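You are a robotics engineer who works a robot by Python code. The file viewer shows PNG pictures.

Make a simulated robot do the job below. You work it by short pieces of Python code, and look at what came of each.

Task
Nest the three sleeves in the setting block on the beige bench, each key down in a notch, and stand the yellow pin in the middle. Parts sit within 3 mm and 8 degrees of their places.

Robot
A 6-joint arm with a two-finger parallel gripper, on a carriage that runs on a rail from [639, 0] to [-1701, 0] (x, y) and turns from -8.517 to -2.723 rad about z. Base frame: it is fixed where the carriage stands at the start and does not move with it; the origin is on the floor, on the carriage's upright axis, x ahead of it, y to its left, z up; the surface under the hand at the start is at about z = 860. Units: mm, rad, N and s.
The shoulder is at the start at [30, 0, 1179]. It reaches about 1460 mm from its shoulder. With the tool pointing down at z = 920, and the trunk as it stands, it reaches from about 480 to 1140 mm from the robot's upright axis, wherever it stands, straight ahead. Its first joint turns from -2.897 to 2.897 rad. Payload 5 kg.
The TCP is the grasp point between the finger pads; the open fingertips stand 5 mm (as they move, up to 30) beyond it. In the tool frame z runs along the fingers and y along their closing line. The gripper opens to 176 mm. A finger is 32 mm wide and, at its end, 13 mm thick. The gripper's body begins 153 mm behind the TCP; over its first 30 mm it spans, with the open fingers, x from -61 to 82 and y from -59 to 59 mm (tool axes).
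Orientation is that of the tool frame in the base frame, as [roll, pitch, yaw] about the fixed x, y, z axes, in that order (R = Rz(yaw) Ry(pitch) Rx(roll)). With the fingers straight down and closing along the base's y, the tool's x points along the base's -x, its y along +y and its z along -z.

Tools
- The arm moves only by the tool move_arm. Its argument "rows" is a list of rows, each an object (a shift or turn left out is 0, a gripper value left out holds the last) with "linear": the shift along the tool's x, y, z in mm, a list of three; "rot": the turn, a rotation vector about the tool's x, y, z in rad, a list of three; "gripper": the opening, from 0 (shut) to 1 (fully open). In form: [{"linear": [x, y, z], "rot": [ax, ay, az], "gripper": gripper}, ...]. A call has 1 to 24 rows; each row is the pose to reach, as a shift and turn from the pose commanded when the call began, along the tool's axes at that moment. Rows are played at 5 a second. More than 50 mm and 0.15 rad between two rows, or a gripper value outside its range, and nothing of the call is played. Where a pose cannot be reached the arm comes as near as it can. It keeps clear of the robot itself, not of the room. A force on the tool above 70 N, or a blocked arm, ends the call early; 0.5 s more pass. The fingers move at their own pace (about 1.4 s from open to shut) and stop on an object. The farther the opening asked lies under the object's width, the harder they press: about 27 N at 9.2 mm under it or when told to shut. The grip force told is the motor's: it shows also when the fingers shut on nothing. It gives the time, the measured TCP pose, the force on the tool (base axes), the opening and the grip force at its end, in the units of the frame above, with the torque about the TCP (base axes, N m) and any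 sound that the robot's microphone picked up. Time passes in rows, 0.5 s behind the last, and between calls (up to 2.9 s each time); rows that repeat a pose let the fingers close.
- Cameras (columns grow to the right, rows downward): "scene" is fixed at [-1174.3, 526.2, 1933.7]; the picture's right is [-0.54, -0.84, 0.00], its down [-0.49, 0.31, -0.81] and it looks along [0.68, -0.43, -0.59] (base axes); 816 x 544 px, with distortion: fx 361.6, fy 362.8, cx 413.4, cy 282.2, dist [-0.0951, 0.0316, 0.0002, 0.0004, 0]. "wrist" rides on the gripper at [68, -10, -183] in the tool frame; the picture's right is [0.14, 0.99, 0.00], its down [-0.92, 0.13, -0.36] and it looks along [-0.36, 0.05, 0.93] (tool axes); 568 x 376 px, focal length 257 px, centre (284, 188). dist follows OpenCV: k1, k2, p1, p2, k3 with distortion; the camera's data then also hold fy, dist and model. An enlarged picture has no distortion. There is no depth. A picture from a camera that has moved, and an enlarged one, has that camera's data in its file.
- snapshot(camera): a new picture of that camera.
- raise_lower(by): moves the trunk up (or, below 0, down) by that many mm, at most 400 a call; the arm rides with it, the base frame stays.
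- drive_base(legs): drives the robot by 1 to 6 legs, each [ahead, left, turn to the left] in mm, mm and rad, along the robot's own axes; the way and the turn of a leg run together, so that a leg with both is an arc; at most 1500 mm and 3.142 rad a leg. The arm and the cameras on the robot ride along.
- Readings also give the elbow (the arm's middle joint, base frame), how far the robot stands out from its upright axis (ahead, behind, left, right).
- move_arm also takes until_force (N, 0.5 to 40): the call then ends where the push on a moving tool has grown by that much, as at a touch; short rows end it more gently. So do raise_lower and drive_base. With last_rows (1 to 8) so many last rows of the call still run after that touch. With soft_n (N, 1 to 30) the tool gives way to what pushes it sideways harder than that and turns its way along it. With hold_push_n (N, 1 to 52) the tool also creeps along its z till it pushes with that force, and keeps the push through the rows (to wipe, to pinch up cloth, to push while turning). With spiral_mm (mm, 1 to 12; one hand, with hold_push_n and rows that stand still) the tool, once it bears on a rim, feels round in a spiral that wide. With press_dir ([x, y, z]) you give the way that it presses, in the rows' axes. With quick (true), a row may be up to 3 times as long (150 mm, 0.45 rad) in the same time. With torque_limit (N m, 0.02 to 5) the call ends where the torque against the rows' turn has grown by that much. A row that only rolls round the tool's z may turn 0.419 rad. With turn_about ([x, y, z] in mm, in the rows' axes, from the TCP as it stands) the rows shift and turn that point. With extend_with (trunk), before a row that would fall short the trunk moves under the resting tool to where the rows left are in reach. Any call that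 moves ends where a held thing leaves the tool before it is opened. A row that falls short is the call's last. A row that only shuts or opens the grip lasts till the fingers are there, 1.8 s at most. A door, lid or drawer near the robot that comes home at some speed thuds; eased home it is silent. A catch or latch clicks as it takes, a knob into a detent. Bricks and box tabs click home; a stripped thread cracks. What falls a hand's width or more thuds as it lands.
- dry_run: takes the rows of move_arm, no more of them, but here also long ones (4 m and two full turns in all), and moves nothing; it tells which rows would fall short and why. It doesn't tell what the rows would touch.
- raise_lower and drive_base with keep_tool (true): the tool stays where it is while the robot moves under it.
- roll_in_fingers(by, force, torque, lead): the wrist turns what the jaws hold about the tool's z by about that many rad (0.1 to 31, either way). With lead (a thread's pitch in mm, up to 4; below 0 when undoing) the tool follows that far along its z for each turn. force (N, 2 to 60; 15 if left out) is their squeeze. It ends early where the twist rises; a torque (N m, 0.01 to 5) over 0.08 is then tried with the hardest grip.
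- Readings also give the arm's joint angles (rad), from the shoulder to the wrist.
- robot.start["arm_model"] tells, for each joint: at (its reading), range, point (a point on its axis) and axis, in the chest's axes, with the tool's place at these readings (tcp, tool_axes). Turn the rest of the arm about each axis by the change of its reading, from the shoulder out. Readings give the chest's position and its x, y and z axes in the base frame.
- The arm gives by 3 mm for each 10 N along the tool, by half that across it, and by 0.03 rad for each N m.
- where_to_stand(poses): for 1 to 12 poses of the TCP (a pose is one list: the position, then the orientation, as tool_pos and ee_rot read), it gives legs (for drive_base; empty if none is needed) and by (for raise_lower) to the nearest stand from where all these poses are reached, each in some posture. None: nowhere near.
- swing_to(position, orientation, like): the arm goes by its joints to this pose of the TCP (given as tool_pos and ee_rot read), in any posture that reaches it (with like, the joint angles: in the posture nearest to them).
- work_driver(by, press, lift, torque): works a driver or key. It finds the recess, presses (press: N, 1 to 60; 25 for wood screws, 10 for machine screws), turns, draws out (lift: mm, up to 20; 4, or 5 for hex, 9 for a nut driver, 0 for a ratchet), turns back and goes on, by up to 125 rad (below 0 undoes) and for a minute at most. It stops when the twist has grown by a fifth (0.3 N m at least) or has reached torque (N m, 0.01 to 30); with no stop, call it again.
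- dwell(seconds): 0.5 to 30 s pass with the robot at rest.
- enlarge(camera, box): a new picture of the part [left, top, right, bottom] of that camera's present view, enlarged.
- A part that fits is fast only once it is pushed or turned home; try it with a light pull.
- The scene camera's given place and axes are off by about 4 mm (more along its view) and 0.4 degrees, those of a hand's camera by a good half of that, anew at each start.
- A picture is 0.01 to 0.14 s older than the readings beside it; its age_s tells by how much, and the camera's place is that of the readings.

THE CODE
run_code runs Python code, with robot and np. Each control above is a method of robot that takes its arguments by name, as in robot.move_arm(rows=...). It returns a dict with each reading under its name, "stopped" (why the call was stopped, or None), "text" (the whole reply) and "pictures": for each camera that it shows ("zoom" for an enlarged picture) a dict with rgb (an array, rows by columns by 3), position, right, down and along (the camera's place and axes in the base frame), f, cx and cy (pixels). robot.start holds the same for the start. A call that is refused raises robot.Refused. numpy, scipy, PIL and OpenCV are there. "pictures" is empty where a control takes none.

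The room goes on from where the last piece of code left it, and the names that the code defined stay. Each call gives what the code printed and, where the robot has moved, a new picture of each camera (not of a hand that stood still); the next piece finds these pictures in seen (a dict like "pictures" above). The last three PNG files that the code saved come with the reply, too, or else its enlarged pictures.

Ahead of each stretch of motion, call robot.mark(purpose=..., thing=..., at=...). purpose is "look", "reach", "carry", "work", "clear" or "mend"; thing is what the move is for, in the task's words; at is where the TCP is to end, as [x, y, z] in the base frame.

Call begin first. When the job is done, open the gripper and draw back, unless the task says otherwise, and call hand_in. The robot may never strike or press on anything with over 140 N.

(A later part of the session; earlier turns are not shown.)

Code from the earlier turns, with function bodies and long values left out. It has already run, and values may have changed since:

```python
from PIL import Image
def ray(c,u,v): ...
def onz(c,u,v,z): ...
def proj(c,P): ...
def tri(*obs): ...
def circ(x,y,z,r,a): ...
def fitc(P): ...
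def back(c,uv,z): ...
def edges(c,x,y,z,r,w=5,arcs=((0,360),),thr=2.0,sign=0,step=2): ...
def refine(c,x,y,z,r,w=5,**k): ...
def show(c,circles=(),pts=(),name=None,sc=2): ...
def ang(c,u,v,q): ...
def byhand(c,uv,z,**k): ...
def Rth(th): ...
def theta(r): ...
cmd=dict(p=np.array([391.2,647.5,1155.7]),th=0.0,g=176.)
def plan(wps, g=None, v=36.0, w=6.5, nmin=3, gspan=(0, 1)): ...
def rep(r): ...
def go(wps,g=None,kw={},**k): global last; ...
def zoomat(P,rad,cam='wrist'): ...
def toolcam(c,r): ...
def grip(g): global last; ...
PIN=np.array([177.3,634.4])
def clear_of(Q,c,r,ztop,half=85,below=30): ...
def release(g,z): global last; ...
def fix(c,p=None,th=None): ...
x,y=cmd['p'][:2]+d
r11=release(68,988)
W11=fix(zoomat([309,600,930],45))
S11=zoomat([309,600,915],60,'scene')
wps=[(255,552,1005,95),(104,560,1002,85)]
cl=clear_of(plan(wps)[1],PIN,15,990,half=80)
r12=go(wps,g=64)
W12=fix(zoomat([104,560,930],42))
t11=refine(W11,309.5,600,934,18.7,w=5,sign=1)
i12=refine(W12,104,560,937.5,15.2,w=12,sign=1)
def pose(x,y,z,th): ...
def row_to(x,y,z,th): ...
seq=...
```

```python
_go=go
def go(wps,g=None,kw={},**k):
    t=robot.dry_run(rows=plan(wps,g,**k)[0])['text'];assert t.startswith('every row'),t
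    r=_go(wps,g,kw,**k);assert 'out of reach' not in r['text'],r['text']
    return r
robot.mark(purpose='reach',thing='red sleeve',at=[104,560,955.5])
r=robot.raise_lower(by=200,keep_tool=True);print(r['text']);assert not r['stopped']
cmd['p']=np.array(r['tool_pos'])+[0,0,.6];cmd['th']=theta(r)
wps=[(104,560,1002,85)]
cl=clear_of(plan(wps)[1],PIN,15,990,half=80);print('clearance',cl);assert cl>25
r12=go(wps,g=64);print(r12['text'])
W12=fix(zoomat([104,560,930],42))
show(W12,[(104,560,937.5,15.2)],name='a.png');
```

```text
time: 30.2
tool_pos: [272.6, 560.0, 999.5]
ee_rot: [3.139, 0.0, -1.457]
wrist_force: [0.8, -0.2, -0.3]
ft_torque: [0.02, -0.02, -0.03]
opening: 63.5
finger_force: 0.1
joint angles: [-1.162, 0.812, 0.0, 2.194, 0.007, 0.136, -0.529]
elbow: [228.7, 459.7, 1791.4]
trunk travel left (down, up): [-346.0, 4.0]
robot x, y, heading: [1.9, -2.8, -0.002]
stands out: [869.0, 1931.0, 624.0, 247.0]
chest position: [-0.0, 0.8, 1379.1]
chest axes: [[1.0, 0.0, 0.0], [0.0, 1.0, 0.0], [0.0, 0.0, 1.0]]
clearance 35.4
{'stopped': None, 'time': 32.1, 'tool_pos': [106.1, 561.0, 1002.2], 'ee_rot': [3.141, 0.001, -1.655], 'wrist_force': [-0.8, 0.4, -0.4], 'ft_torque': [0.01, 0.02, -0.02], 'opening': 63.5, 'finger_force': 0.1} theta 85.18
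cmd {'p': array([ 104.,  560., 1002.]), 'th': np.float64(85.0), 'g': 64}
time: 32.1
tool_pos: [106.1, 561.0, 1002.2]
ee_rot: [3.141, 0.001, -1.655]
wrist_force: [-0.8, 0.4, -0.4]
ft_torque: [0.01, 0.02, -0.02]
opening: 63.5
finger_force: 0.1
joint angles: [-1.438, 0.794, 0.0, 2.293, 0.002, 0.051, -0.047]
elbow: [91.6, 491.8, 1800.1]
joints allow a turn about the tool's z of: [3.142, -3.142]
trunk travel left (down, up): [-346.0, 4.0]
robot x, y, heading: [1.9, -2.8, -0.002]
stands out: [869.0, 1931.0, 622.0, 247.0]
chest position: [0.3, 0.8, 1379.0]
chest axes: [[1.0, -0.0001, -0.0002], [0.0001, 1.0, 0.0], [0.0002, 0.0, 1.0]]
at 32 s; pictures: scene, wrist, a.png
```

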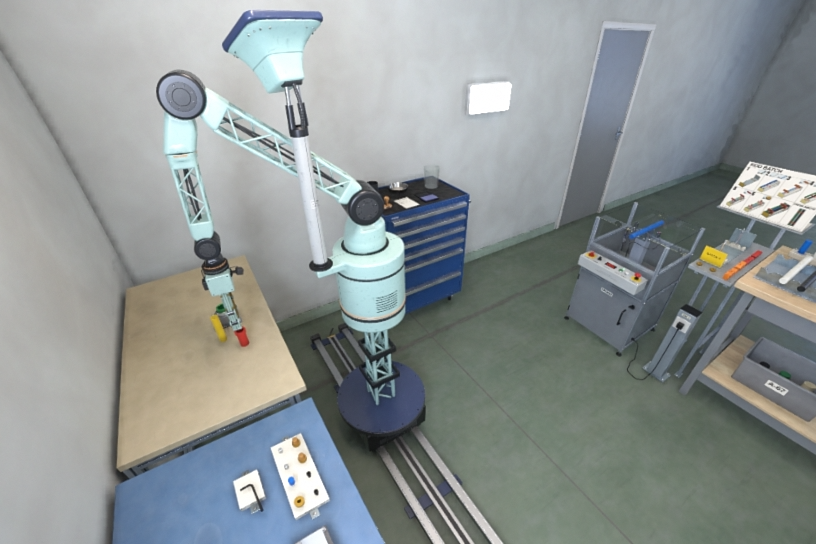

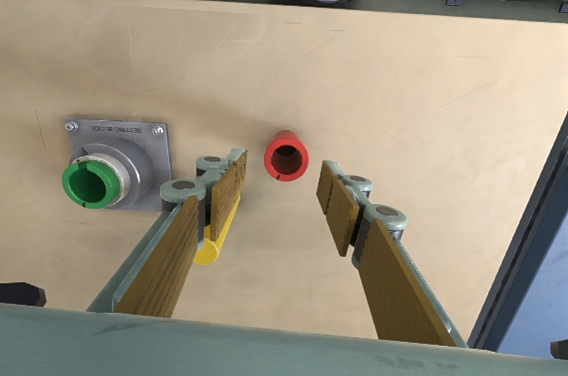

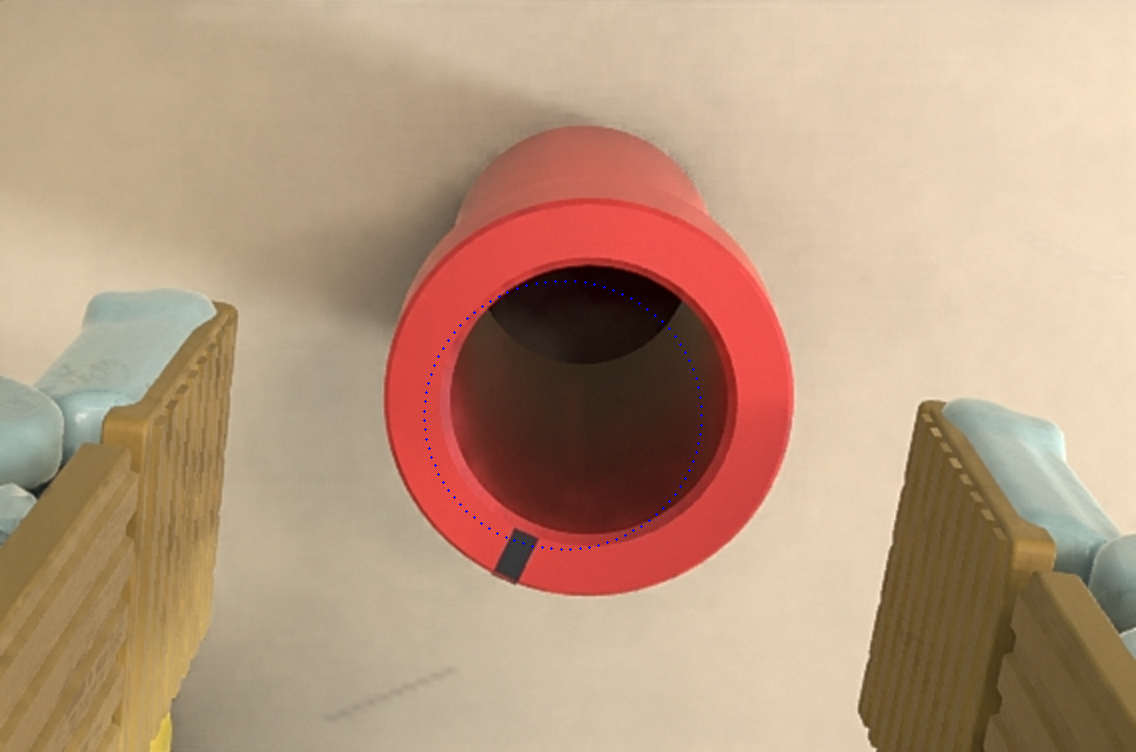

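```python
cmd['p']=cmd['p']+[1.7,1.0,0.7]
W12=fix(W12);G12=fix(zoomat([309,600,925],50))
i12=byhand(W12,np.array([(451,400),(590,265),(727,400),(590,534)])/2,937.5,w=2.5,sign=1);print(i12[0],i12[2])
b12=byhand(W12,np.array([(492,312),(530,349),(585,364),(640,346),(679,304)])/2,860.5,w=2.5,arcs=((30,130),));print(b12[0],b12[2])
o12=byhand(W12,np.array([(385,390),(450,540),(590,595),(730,540),(793,390)])/2,938,w=3,arcs=((0,160),));print(o12[0],o12[2])
print('key',ang(W12,516/2,556/2,i12[0]+[0,0,1,0]))
q=t11[0]+[0,0,1,0];print('green notch',[ang(W11,u,v,q) for u,v in [(303,88),(340,101),(294,119),(332,133)]],'key',ang(W11,228,270,q))
g12=refine(G12,309.5,599.8,934.5,26,w=8,arcs=((-60,60),));print(g12[0])
show(G12,[(309.5,599.8,934,18.7),(309.5,599.8,934.5,26)],name='a.png');
```

```text
[102.981 559.312 937.5    15.201] 0.013336739082848936
[103.223 559.259 860.5    15.255] 0.019336986377915366
[103.035 559.294 938.     22.403] 0.011980929434280085
key (68.4, 19.3)
green notch [(-80.7, 26.2), (-100.3, 26.1), (-77.8, 19.0), (-106.2, 18.9)] key (69.3, 22.6)
[309.171 599.303 934.5    25.894]
at 32 s; pictures: a.png
```

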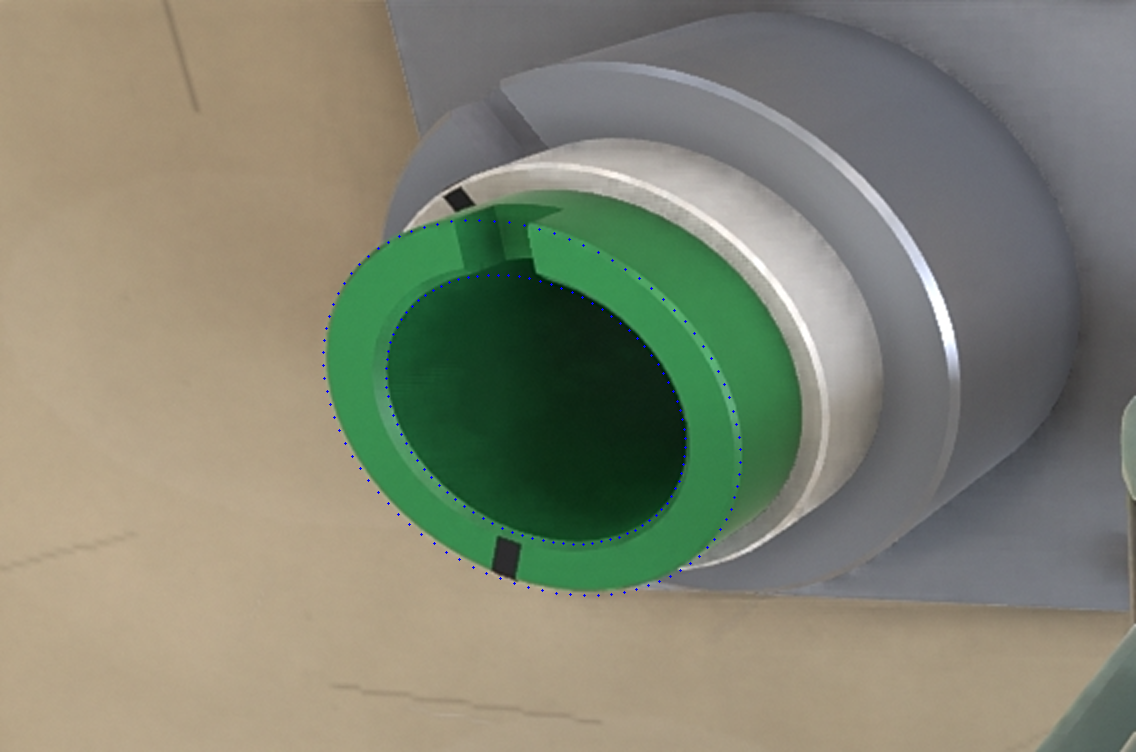

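```python
robot.mark(purpose='reach',thing='red sleeve',at=[102.5,559.4,956])
r=go([(102.5,559.4,956,85)],g=60,v=20);print(r['joint angles'])
Wq=fix(zoomat([103,559,930],42));iq=refine(Wq,103,559.3,937.5,15.2,w=7,sign=1);print(iq[0],iq[2])
assert np.linalg.norm(iq[0][:2]-[103,559.3])<1.6
r13=grip(31)
W13=fix(zoomat([103,559,930],42));S13=zoomat([103,559,925],60,'scene')
i13=refine(W13,103,559.3,937.5,15.2,w=6,sign=1);b13=refine(W13,103.1,559.3,860.5,15.2,w=4,arcs=((35,130),))
print(i13[0],b13[0])
show(W13,[i13[0],b13[0]],name='a.png');Image.fromarray(S13['rgb']).save('b.png')
wps=[(104,558,1005,76),(150,556,1052,30),(309,599.5,1053,-74.4)]
rows,Q=plan(wps,w=8);print(len(rows),clear_of(Q,PIN,15,990,half=70),np.linalg.norm(Q[:,:2]-PIN,axis=1).min()-15-22.5,robot.dry_run(rows=rows)['text']);print(Q)
```

```text
{'stopped': None, 'time': 33.5, 'tool_pos': [100.3, 555.7, 954.6], 'ee_rot': [3.141, 0.001, -1.657], 'wrist_force': [0.3, -1.1, 0.0], 'ft_torque': [0.05, -0.01, -0.03], 'opening': 59.5, 'finger_force': 0.0} theta 85.06
cmd {'p': array([102.5, 559.4, 956. ]), 'th': np.float64(85.0), 'g': 60}
[-1.445, 0.878, 0.0, 2.288, 0.01, -0.026, -0.049]
[103.757 560.663 937.5    15.558] 0.15075455799442672
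{'stopped': None, 'time': 34.2, 'tool_pos': [100.3, 555.8, 954.5], 'ee_rot': [3.141, 0.001, -1.657], 'wrist_force': [0.6, 0.5, 0.4], 'ft_torque': [0.0, -0.02, 0.01], 'opening': 44.6, 'finger_force': 26.4} theta 85.06
[103.04  560.385 937.5    15.599] [103.548 561.975 860.5    14.152]
23 45.0 37.40792723909151 every row is in reach
[[ 102.613  559.021  969.697   82.964]
 [ 103.35   558.313  995.108   78.778]
 [ 105.517  557.684 1013.194   71.947]
 [ 110.528  557.18  1025.629   64.598]
 [ 117.895  556.742 1035.837   56.899]
 [ 126.828  556.388 1043.678   48.996]
 [ 136.538  556.139 1049.011   41.033]
 [ 146.232  556.012 1051.697   33.155]
 [ 155.414  556.101 1052.096   25.451]
 [ 164.856  556.72  1052.245   17.771]
 [ 174.679  557.881 1052.379   10.09 ]
 [ 184.888  559.56  1052.497    2.409]
 [ 195.484  561.733 1052.602   -5.272]
 [ 206.474  564.375 1052.692  -12.953]
 [ 217.86   567.462 1052.769  -20.634]
 [ 229.647  570.97  1052.834  -28.315]
 [ 241.838  574.875 1052.888  -35.996]
 [ 254.438  579.153 1052.93   -43.676]
 [ 267.45   583.778 1052.962  -51.357]
 [ 280.878  588.727 1052.983  -59.038]
 [ 294.727  593.976 1052.996  -66.719]
 [ 304.195  597.63  1053.     -71.84 ]
 [ 309.     599.5   1053.     -74.4  ]]
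at 34 s; pictures: scene, wrist, a.png, b.png
```

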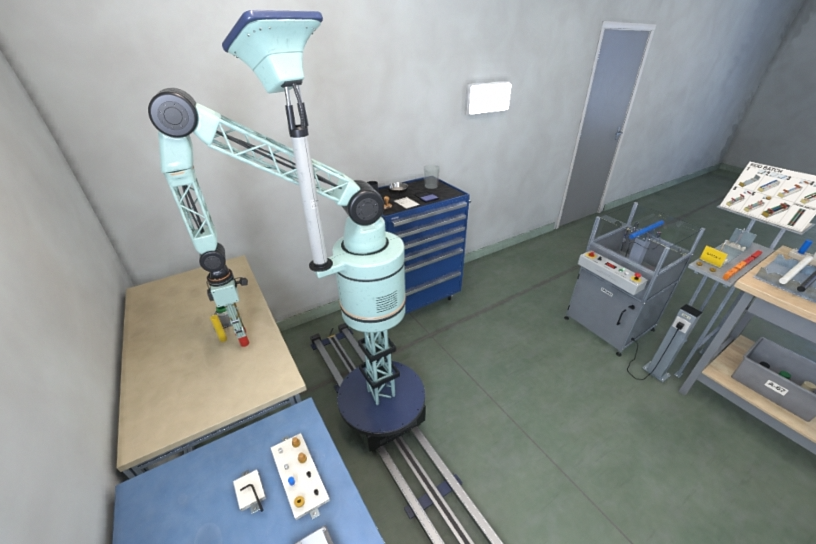

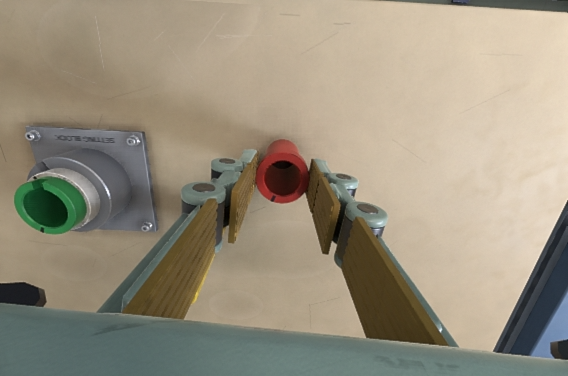

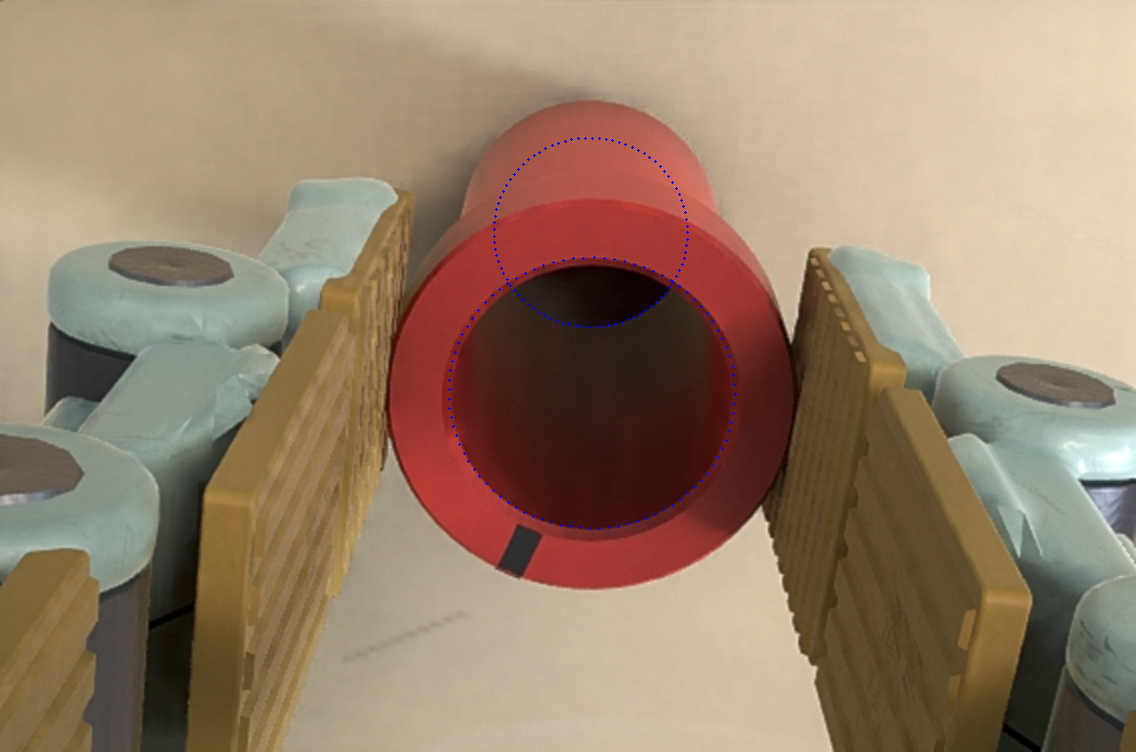

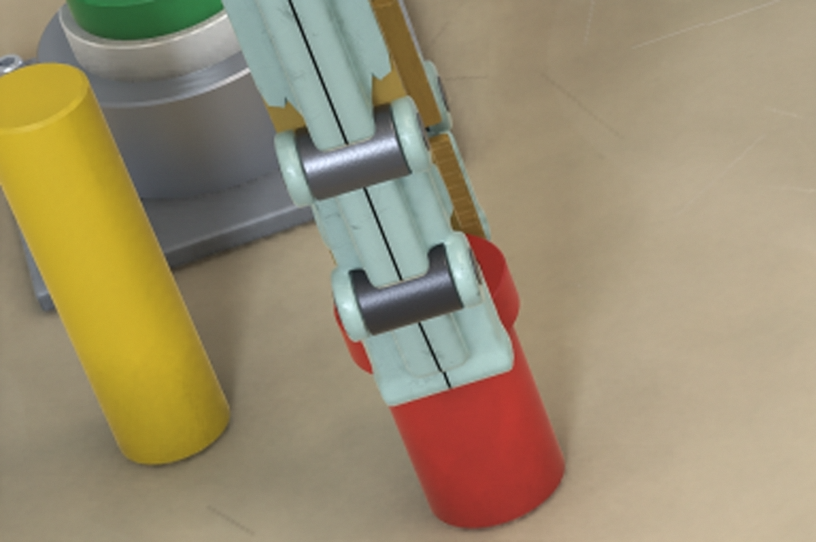

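```python
robot.mark(purpose='carry',thing='red sleeve',at=[309.6,600.3,967])
r14=go([(104,558,1005,76),(150,556,1052,30),(309.6,600.3,1053,-74.4)],w=8);print(r14['joint angles'])
W14=fix(zoomat([309,600,980],44));S14=zoomat([309,600,965],70,'scene')
dz=1053-956
show(W14,[(309.3,599.4,937.5+dz,15.2),(309.3,599.4,861.5+dz,18.5),(309.3,599.4,934,18.7)],name='a.png',sc=3);Image.fromarray(S14['rgb']).save('b.png')
```

```text
{'stopped': None, 'time': 39.4, 'tool_pos': [307.5, 597.1, 1054.1], 'ee_rot': [3.136, -0.001, 1.845], 'wrist_force': [0.0, -0.2, -0.8], 'ft_torque': [0.01, -0.02, 0.0], 'opening': 44.6, 'finger_force': 26.0} theta -74.29
cmd {'p': array([ 309.6,  600.3, 1053. ]), 'th': np.float64(-74.40000000000002), 'g': 31}
[-1.138, 0.752, 0.0, 2.091, -0.007, 0.291, 2.44]
at 39 s; pictures: scene, wrist, a.png, b.png
```

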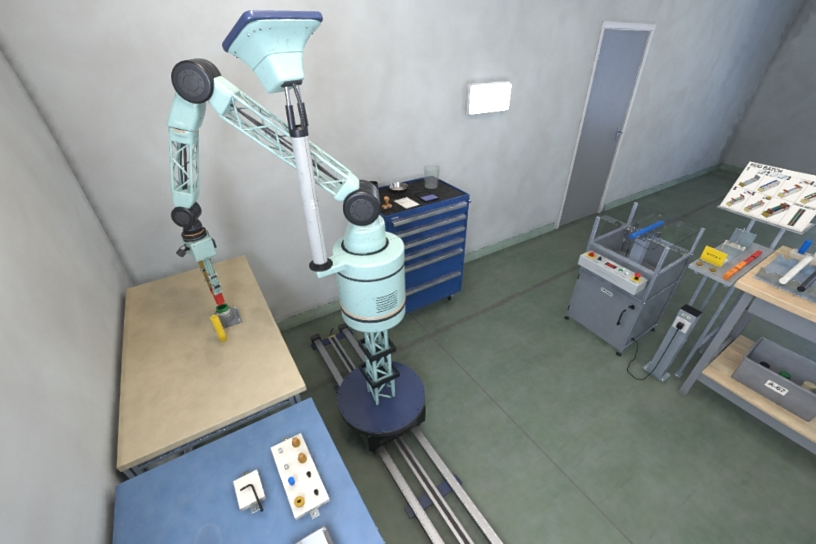

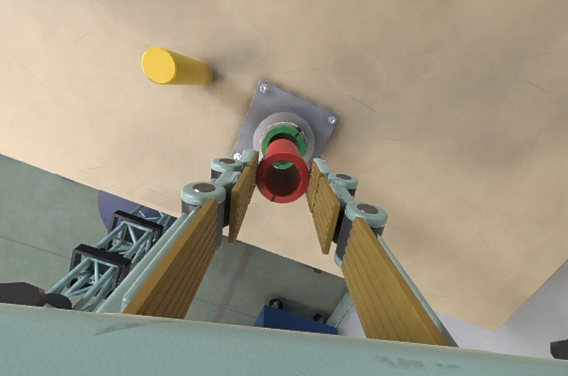

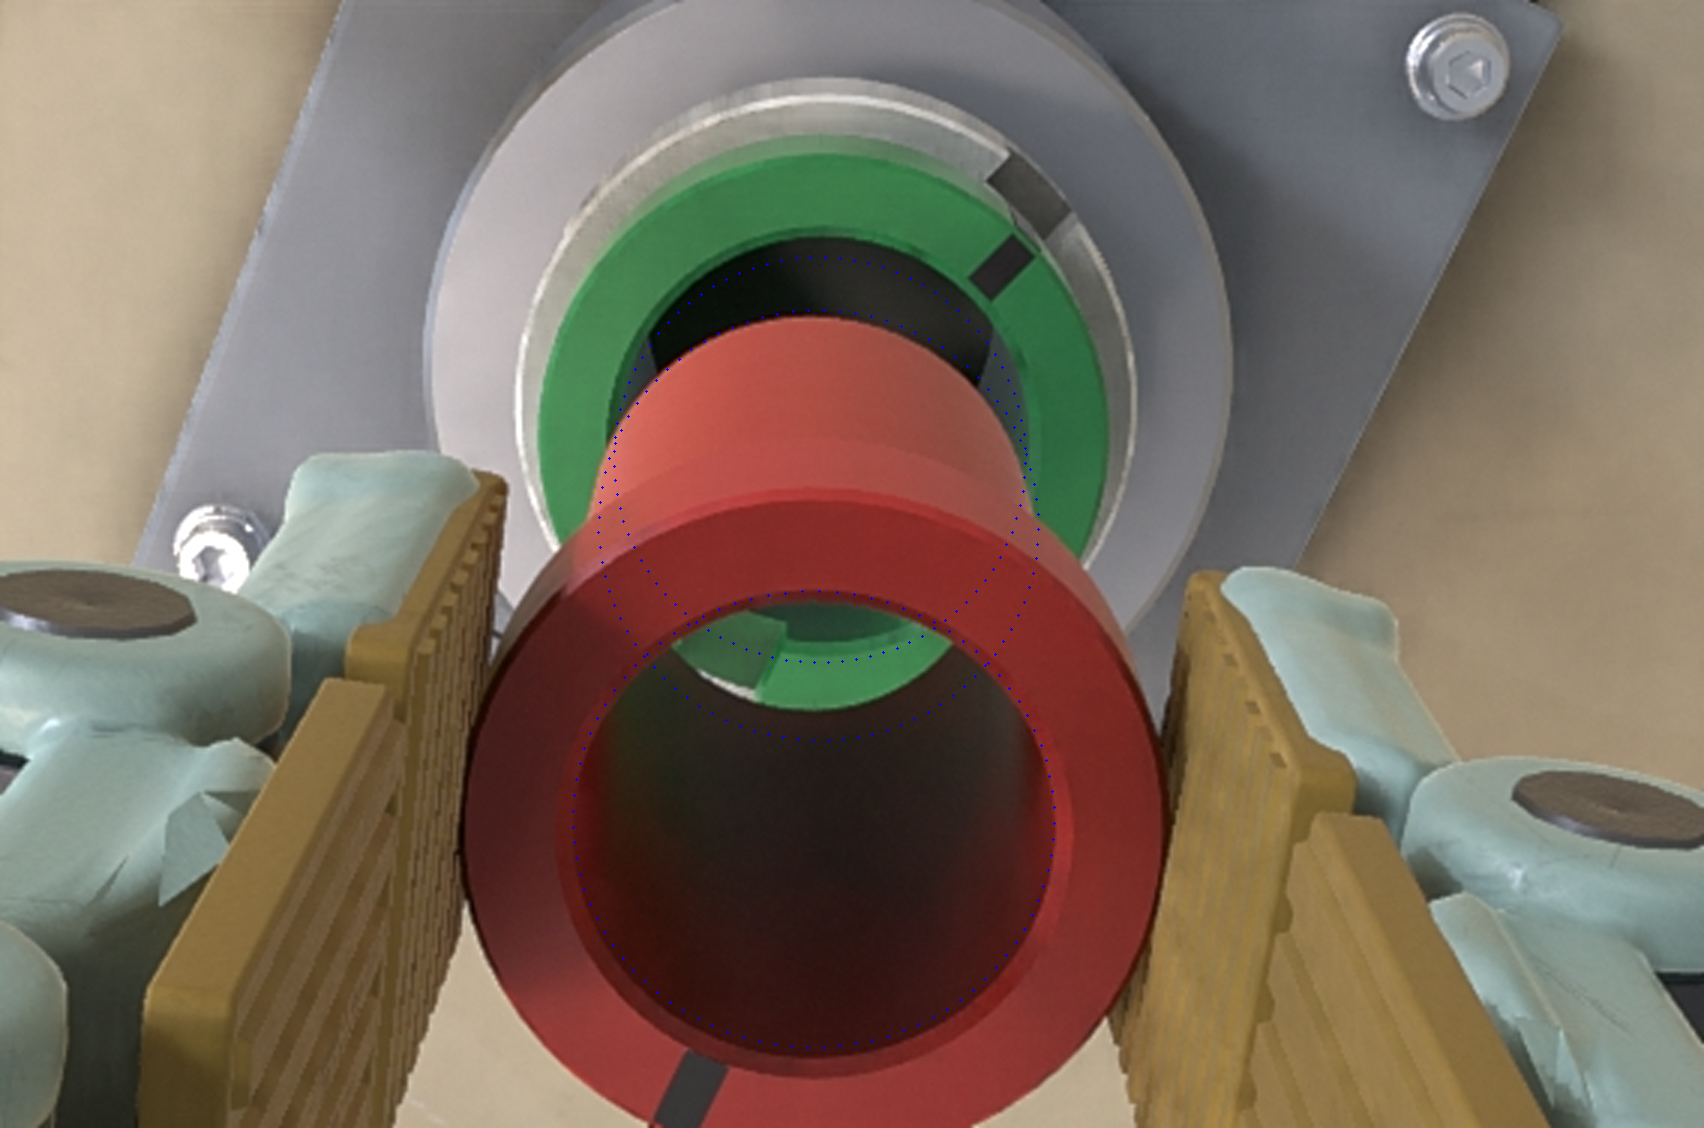

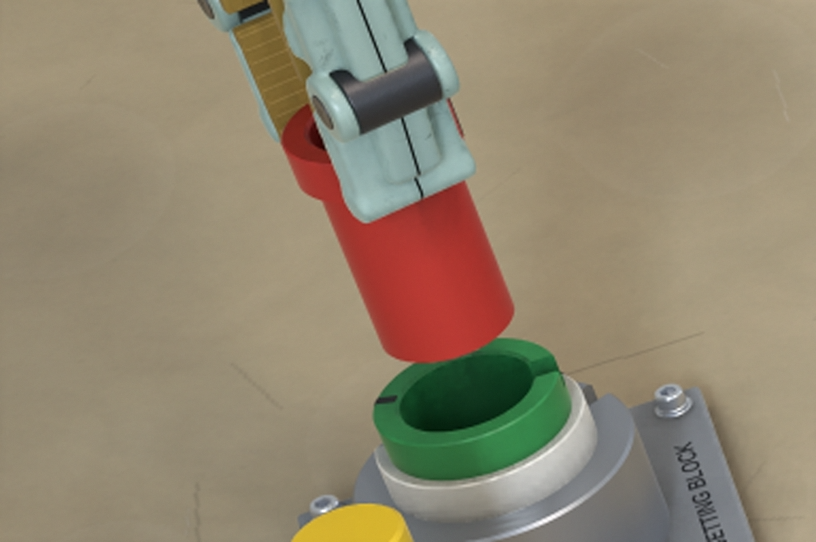

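```python
t14=byhand(W14,np.array([(652,330),(820,236),(960,285),(840,642),(720,262)])/3,934,w=2,sign=1,arcs=((45,155),(-80,-55)));print('green bore',t14[0],t14[2])
to14=byhand(W14,np.array([(540,430),(560,330),(1108,440),(1090,330),(1090,540),(553,520)])/3,934.3,w=2,sign=1,arcs=((-10,35),(165,205)));print('green outer',to14[0],to14[2])
ro=byhand(W14,np.array([(615,430),(700,345),(815,316),(930,348),(1005,430)])/3,861.5+dz,w=2.5,arcs=((45,150),));print('red foot outer',ro[0],ro[2])
rb=byhand(W14,np.array([(675,650),(740,697),(815,710),(890,692),(945,650)])/3,860.5+dz,w=2.5,arcs=((-125,-40),));print('red foot inner',rb[0],rb[2])
rt=byhand(W14,np.array([(465,830),(540,1060),(1166,830),(1100,1030),(640,1120)])/3,938+dz,w=3,arcs=((-130,-20),(190,230)));print('red top',rt[0],rt[2])
ri=byhand(W14,np.array([(680,640),(740,612),(815,601),(890,612),(945,638)])/3,937.5+dz,w=2.5,arcs=((68,128),));print('red top inner',ri[0],ri[2])
print('red key',ang(W14,690/3,1093/3,rt[0]+[0,0,.5,0]),'green key',ang(W14,1002/3,267/3,t14[0]+[0,0,1,0]))
P14=fix(robot.enlarge(camera='wrist',box=[132,38,222,98])['pictures']['zoom'])
show(P14,[(177.3,634.4,990,13.8),(177.3,634.4,861,14.8)],name='a.png');
```

```text
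green bore [308.885 601.292 934.     18.632] 0.020477836445515152
green outer [308.882 601.28  934.3    25.856] 0.026140258241323266
red foot outer [308.902 598.589 958.5    18.584] 0.014327709413247902
red foot inner [308.915 598.402 957.5    15.314] 0.01860839083513799
red top [ 309.562  598.625 1035.      22.355] 0.015898433061519057
red top inner [ 309.595  599.452 1034.5     14.625] 0.02751634144739512
red key (-90.9, 19.0) green key (68.7, 22.6)
at 39 s; pictures: a.png
```

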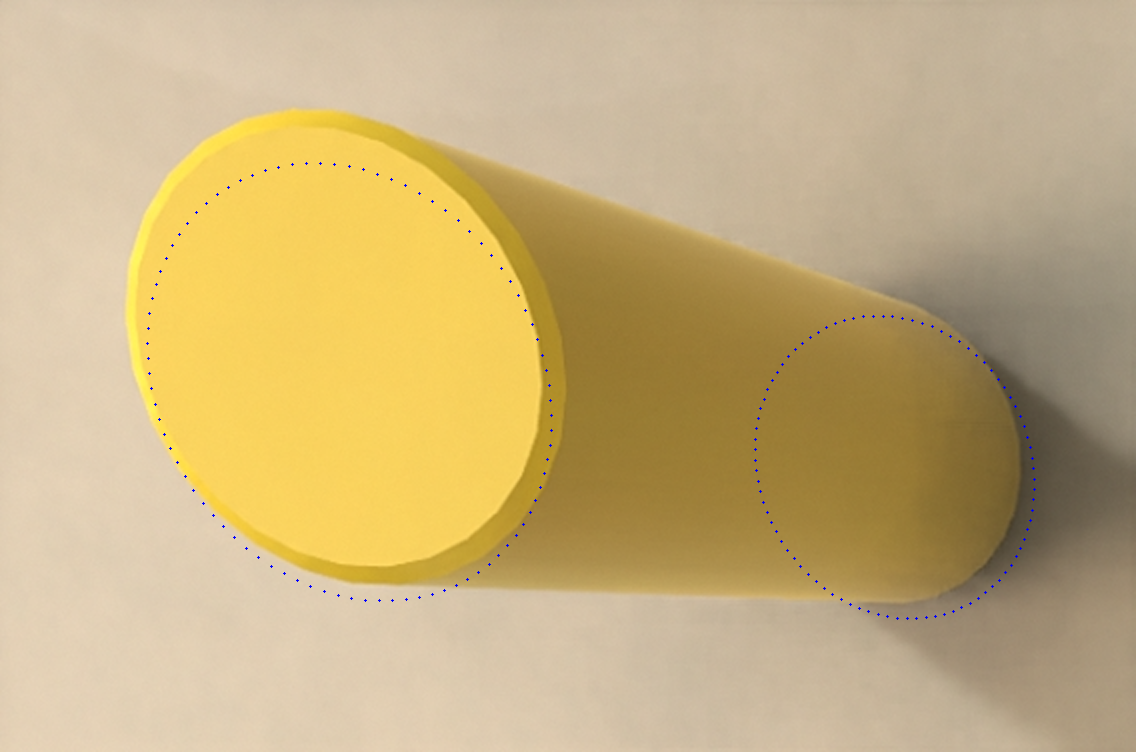

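```python
x,y=cmd['p'][:2]+[0,2.35];th=cmd['th']-0.5
robot.mark(purpose='carry',thing='red sleeve',at=[float(x),float(y),966])
r15=go([(x,y,1039,th),(x,y,961,th)],v=8,kw=dict(until_force=9))
if r15['stopped']: cmd['p']=np.array([x,y,r15['tool_pos'][2]+.5]);cmd['th']=th
W15=fix(zoomat([309,600,945],48));S15=zoomat([309,600,930],60,'scene')
show(W15,name='a.png');Image.fromarray(S15['rgb']).save('b.png')
```

```text
time: 44.0
tool_pos: [307.5, 602.4, 964.9]
ee_rot: [3.137, -0.002, 1.836]
wrist_force: [-0.3, -0.1, -0.1]
ft_torque: [0.03, 0.01, 0.0]
opening: 44.6
finger_force: 26.7
joint angles: [-1.14, 0.89, 0.0, 2.072, -0.007, 0.175, 2.452]
elbow: [253.3, 484.5, 1752.9]
joints allow a turn about the tool's z of: [0.524, -5.411]
trunk travel left (down, up): [-346.0, 4.0]
robot x, y, heading: [1.9, -2.8, -0.002]
stands out: [869.0, 1931.0, 687.0, 247.0]
chest position: [-0.0, 0.8, 1379.0]
chest axes: [[1.0, 0.0, 0.0], [0.0, 1.0, 0.0], [0.0, 0.0, 1.0]]
stopped in row 14: the force on the tool changed by as much as was asked; the commanded pose now lies on the row's line, as far along as the tool got
{'stopped': "stopped in row 14: the force on the tool changed by as much as was asked; the commanded pose now lies on the row's line, as far along as the tool got", 'time': 44.0, 'tool_pos': [307.5, 602.4, 964.9], 'ee_rot': [3.137, -0.002, 1.836], 'wrist_force': [-0.3, -0.1, -0.1], 'ft_torque': [0.03, 0.01, 0.0], 'opening': 44.6, 'finger_force': 26.7} theta -74.8
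cmd {'p': array([307.5, 602.4, 964.9]), 'th': np.float64(-74.80494881398086), 'g': 31}
at 44 s; pictures: scene, wrist, a.png, b.png
```

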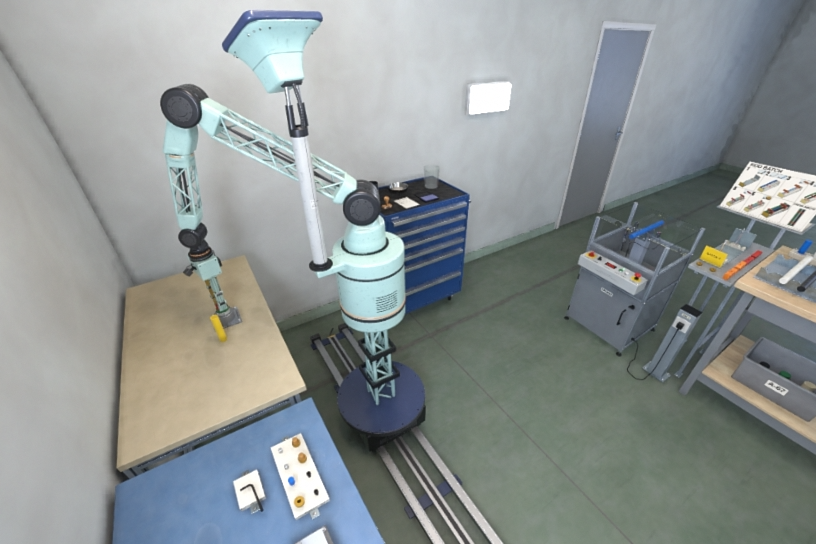

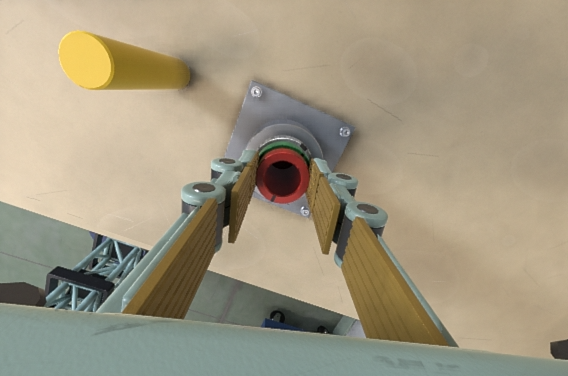

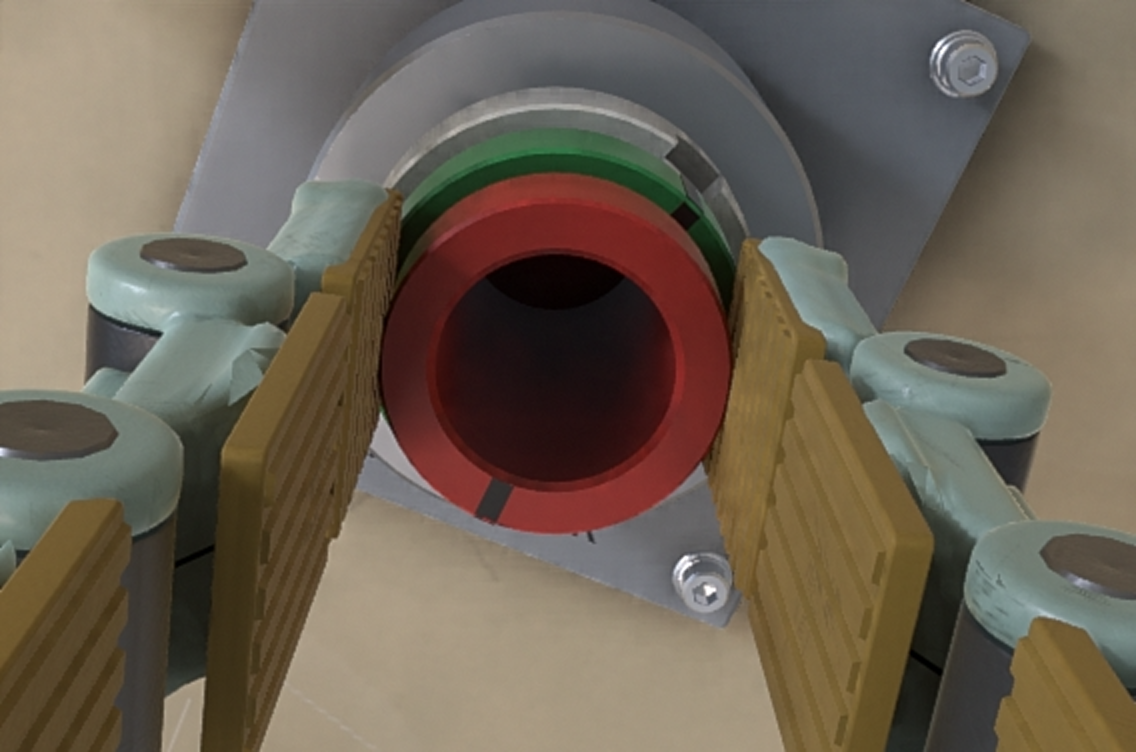

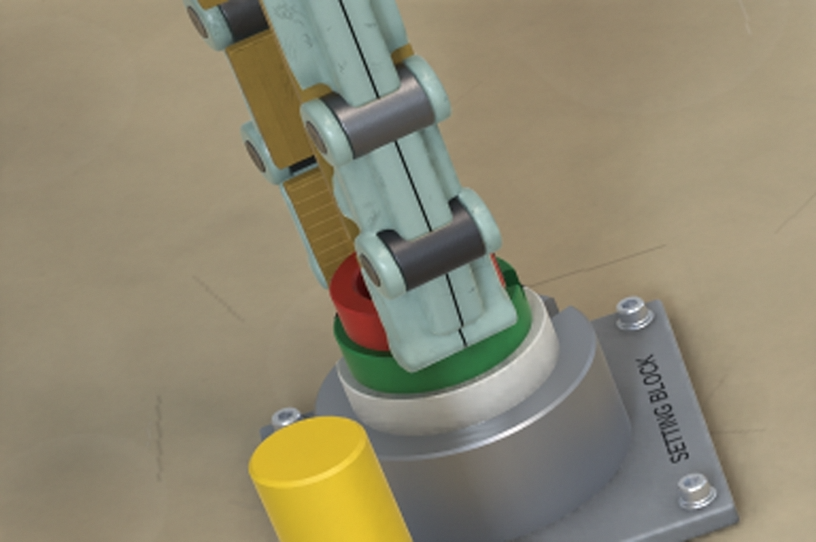

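```python
robot.mark(purpose='clear',thing='red sleeve',at=[float(x),float(y),1010])
r16=release(60,1010);assert not r16['stopped'] and 'out of reach' not in r16['text']
W16=fix(zoomat([309,600,940],45));S16=zoomat([309,600,925],60,'scene');c16=dict(p=cmd['p'].copy(),th=cmd['th'])
wps=[(280,610,1042,th),(177.2,637,1042,th)]
cl=clear_of(plan(wps)[1],PIN,15,990,half=70);print('clearance',cl);assert cl>25
robot.mark(purpose='reach',thing='yellow pin',at=[177.2,637,991])
r17=go(wps,g=50)
W17=fix(zoomat([177,636,970],40))
Image.fromarray(np.vstack([show(W16,[(309,601.2,947.5,15.2)]),show(W17,[(176.8,636.5,990,13.8),(176.8,636.5,861,14.9)])])).save('a.png');Image.fromarray(S16['rgb']).save('b.png')
```

```text
{'stopped': None, 'time': 45.6, 'tool_pos': [306.3, 601.3, 1008.4], 'ee_rot': [3.137, -0.004, 1.836], 'wrist_force': [0.9, -1.1, -0.3], 'ft_torque': [-0.02, 0.02, 0.02], 'opening': 60.1, 'finger_force': 0.0} theta -74.8
clearance 43.3
{'stopped': None, 'time': 47.5, 'tool_pos': [174.7, 635.9, 1042.9], 'ee_rot': [3.14, 0.003, 1.834], 'wrist_force': [-0.1, -0.7, -0.3], 'ft_torque': [-0.03, 0.01, -0.04], 'opening': 49.9, 'finger_force': 0.1} theta -74.92
cmd {'p': array([ 177.2,  637. , 1042. ]), 'th': np.float64(-74.90000000000002), 'g': 50}
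at 47 s; pictures: scene, wrist, a.png, b.png
```

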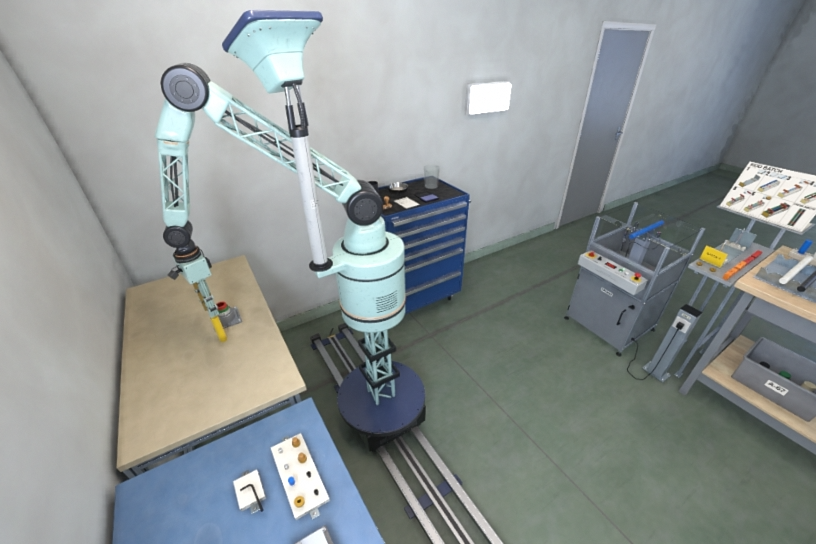

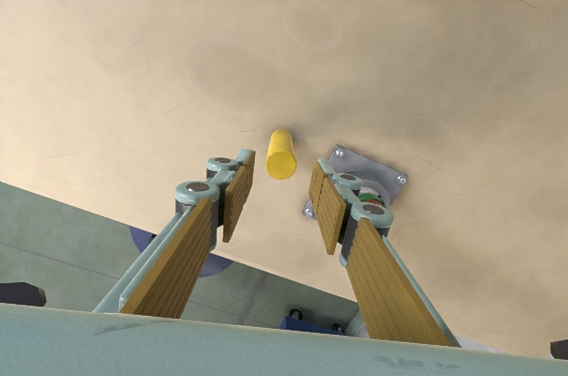

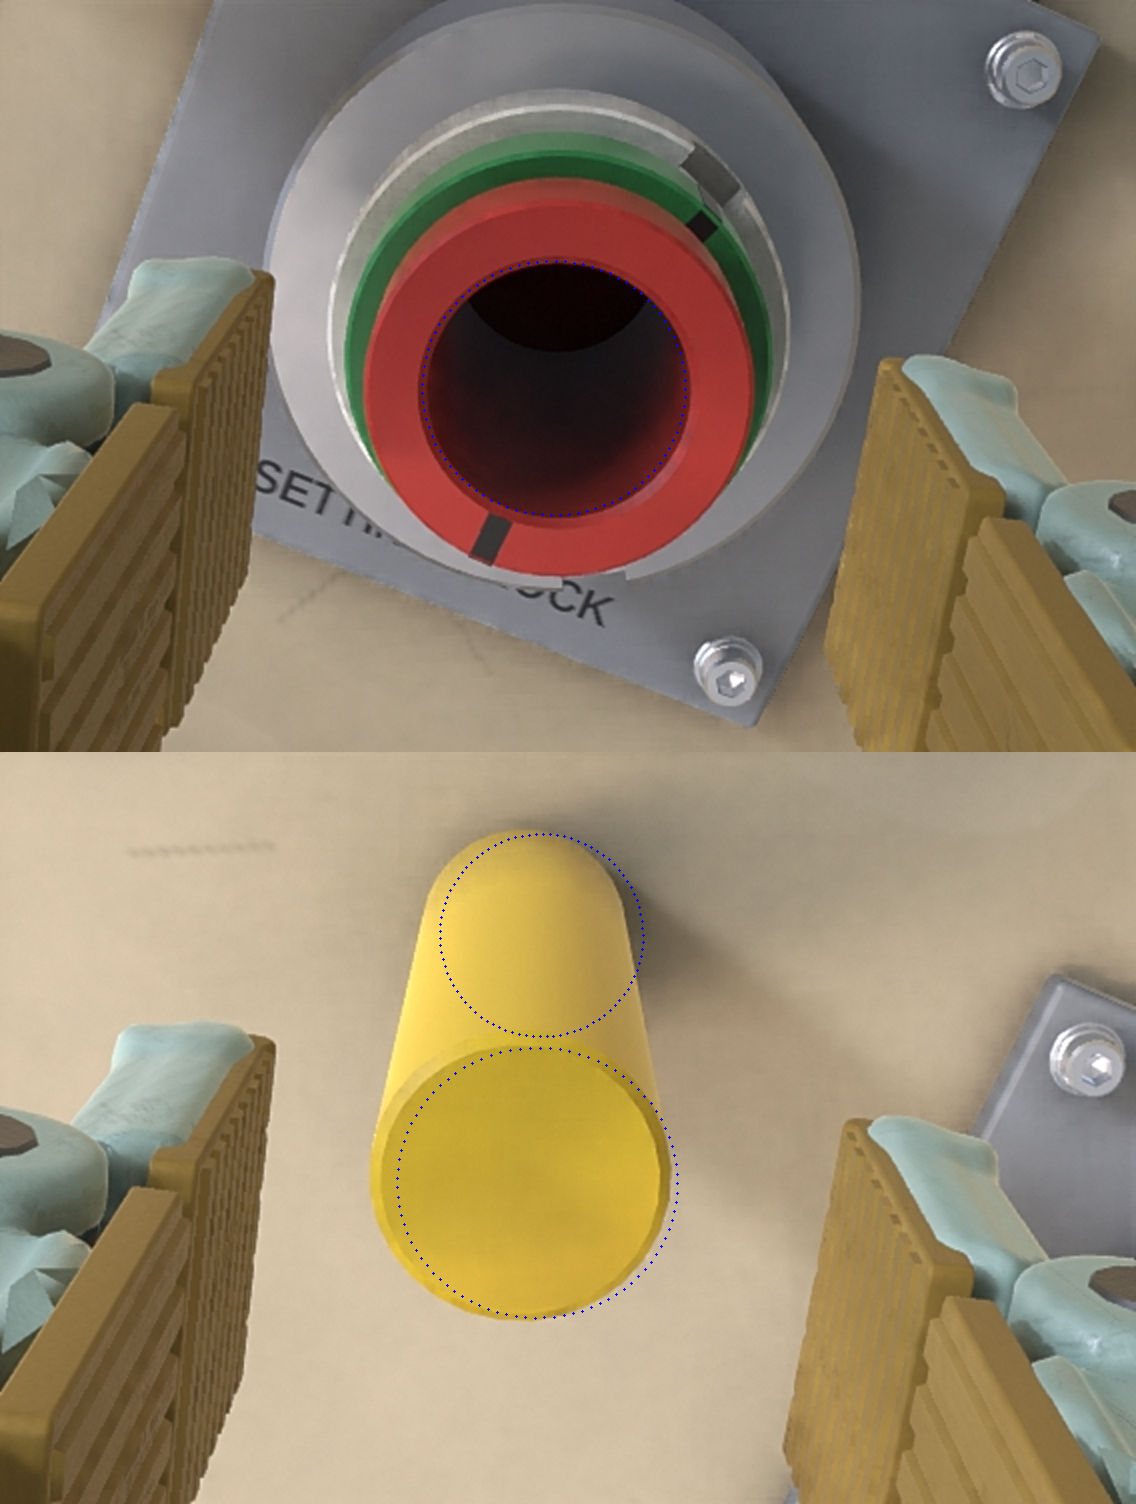

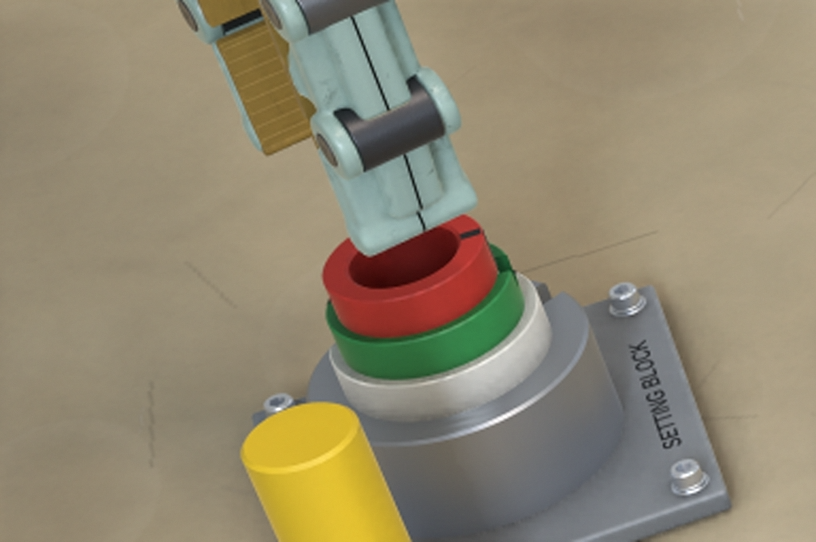

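```python
p17=byhand(W17,(np.array([(371,1180),(420,1283),(520,1320),(620,1283),(670,1180)])-[0,752])/2,989,w=2.5,arcs=((-160,0),),sign=1);print(p17[0],p17[2])
px,py=p17[0][:2]+0.7*np.array([.965,.26]);assert np.hypot(px-176,py-636)<2.5
robot.mark(purpose='reach',thing='yellow pin',at=[float(px),float(py),991])
r=go([(px,py,991,th)],g=46,v=20)
r18=grip(17)
W18=fix(zoomat([176,636,955],40));S18=zoomat([176,636,935],95,'scene')
show(W18,[(*p17[0][:2],989,14.8),(*p17[0][:2],861.5,14.8)],name='a.png');Image.fromarray(S18['rgb']).save('b.png')
```

```text
[175.036 636.199 989.     14.85 ] 0.024252442078345204
{'stopped': None, 'time': 49.0, 'tool_pos': [172.3, 633.8, 991.5], 'ee_rot': [3.141, 0.003, 1.834], 'wrist_force': [-0.4, 0.2, 0.5], 'ft_torque': [0.02, 0.02, -0.02], 'opening': 46.1, 'finger_force': 0.1} theta -74.92
cmd {'p': array([175.712, 636.381, 991.   ]), 'th': np.float64(-74.90000000000002), 'g': 46}
{'stopped': None, 'time': 49.7, 'tool_pos': [172.3, 633.9, 991.4], 'ee_rot': [3.141, 0.003, 1.834], 'wrist_force': [-0.5, 0.0, -0.4], 'ft_torque': [-0.03, 0.0, 0.02], 'opening': 29.5, 'finger_force': 26.8} theta -74.92
at 50 s; pictures: scene, wrist, a.png, b.png
```

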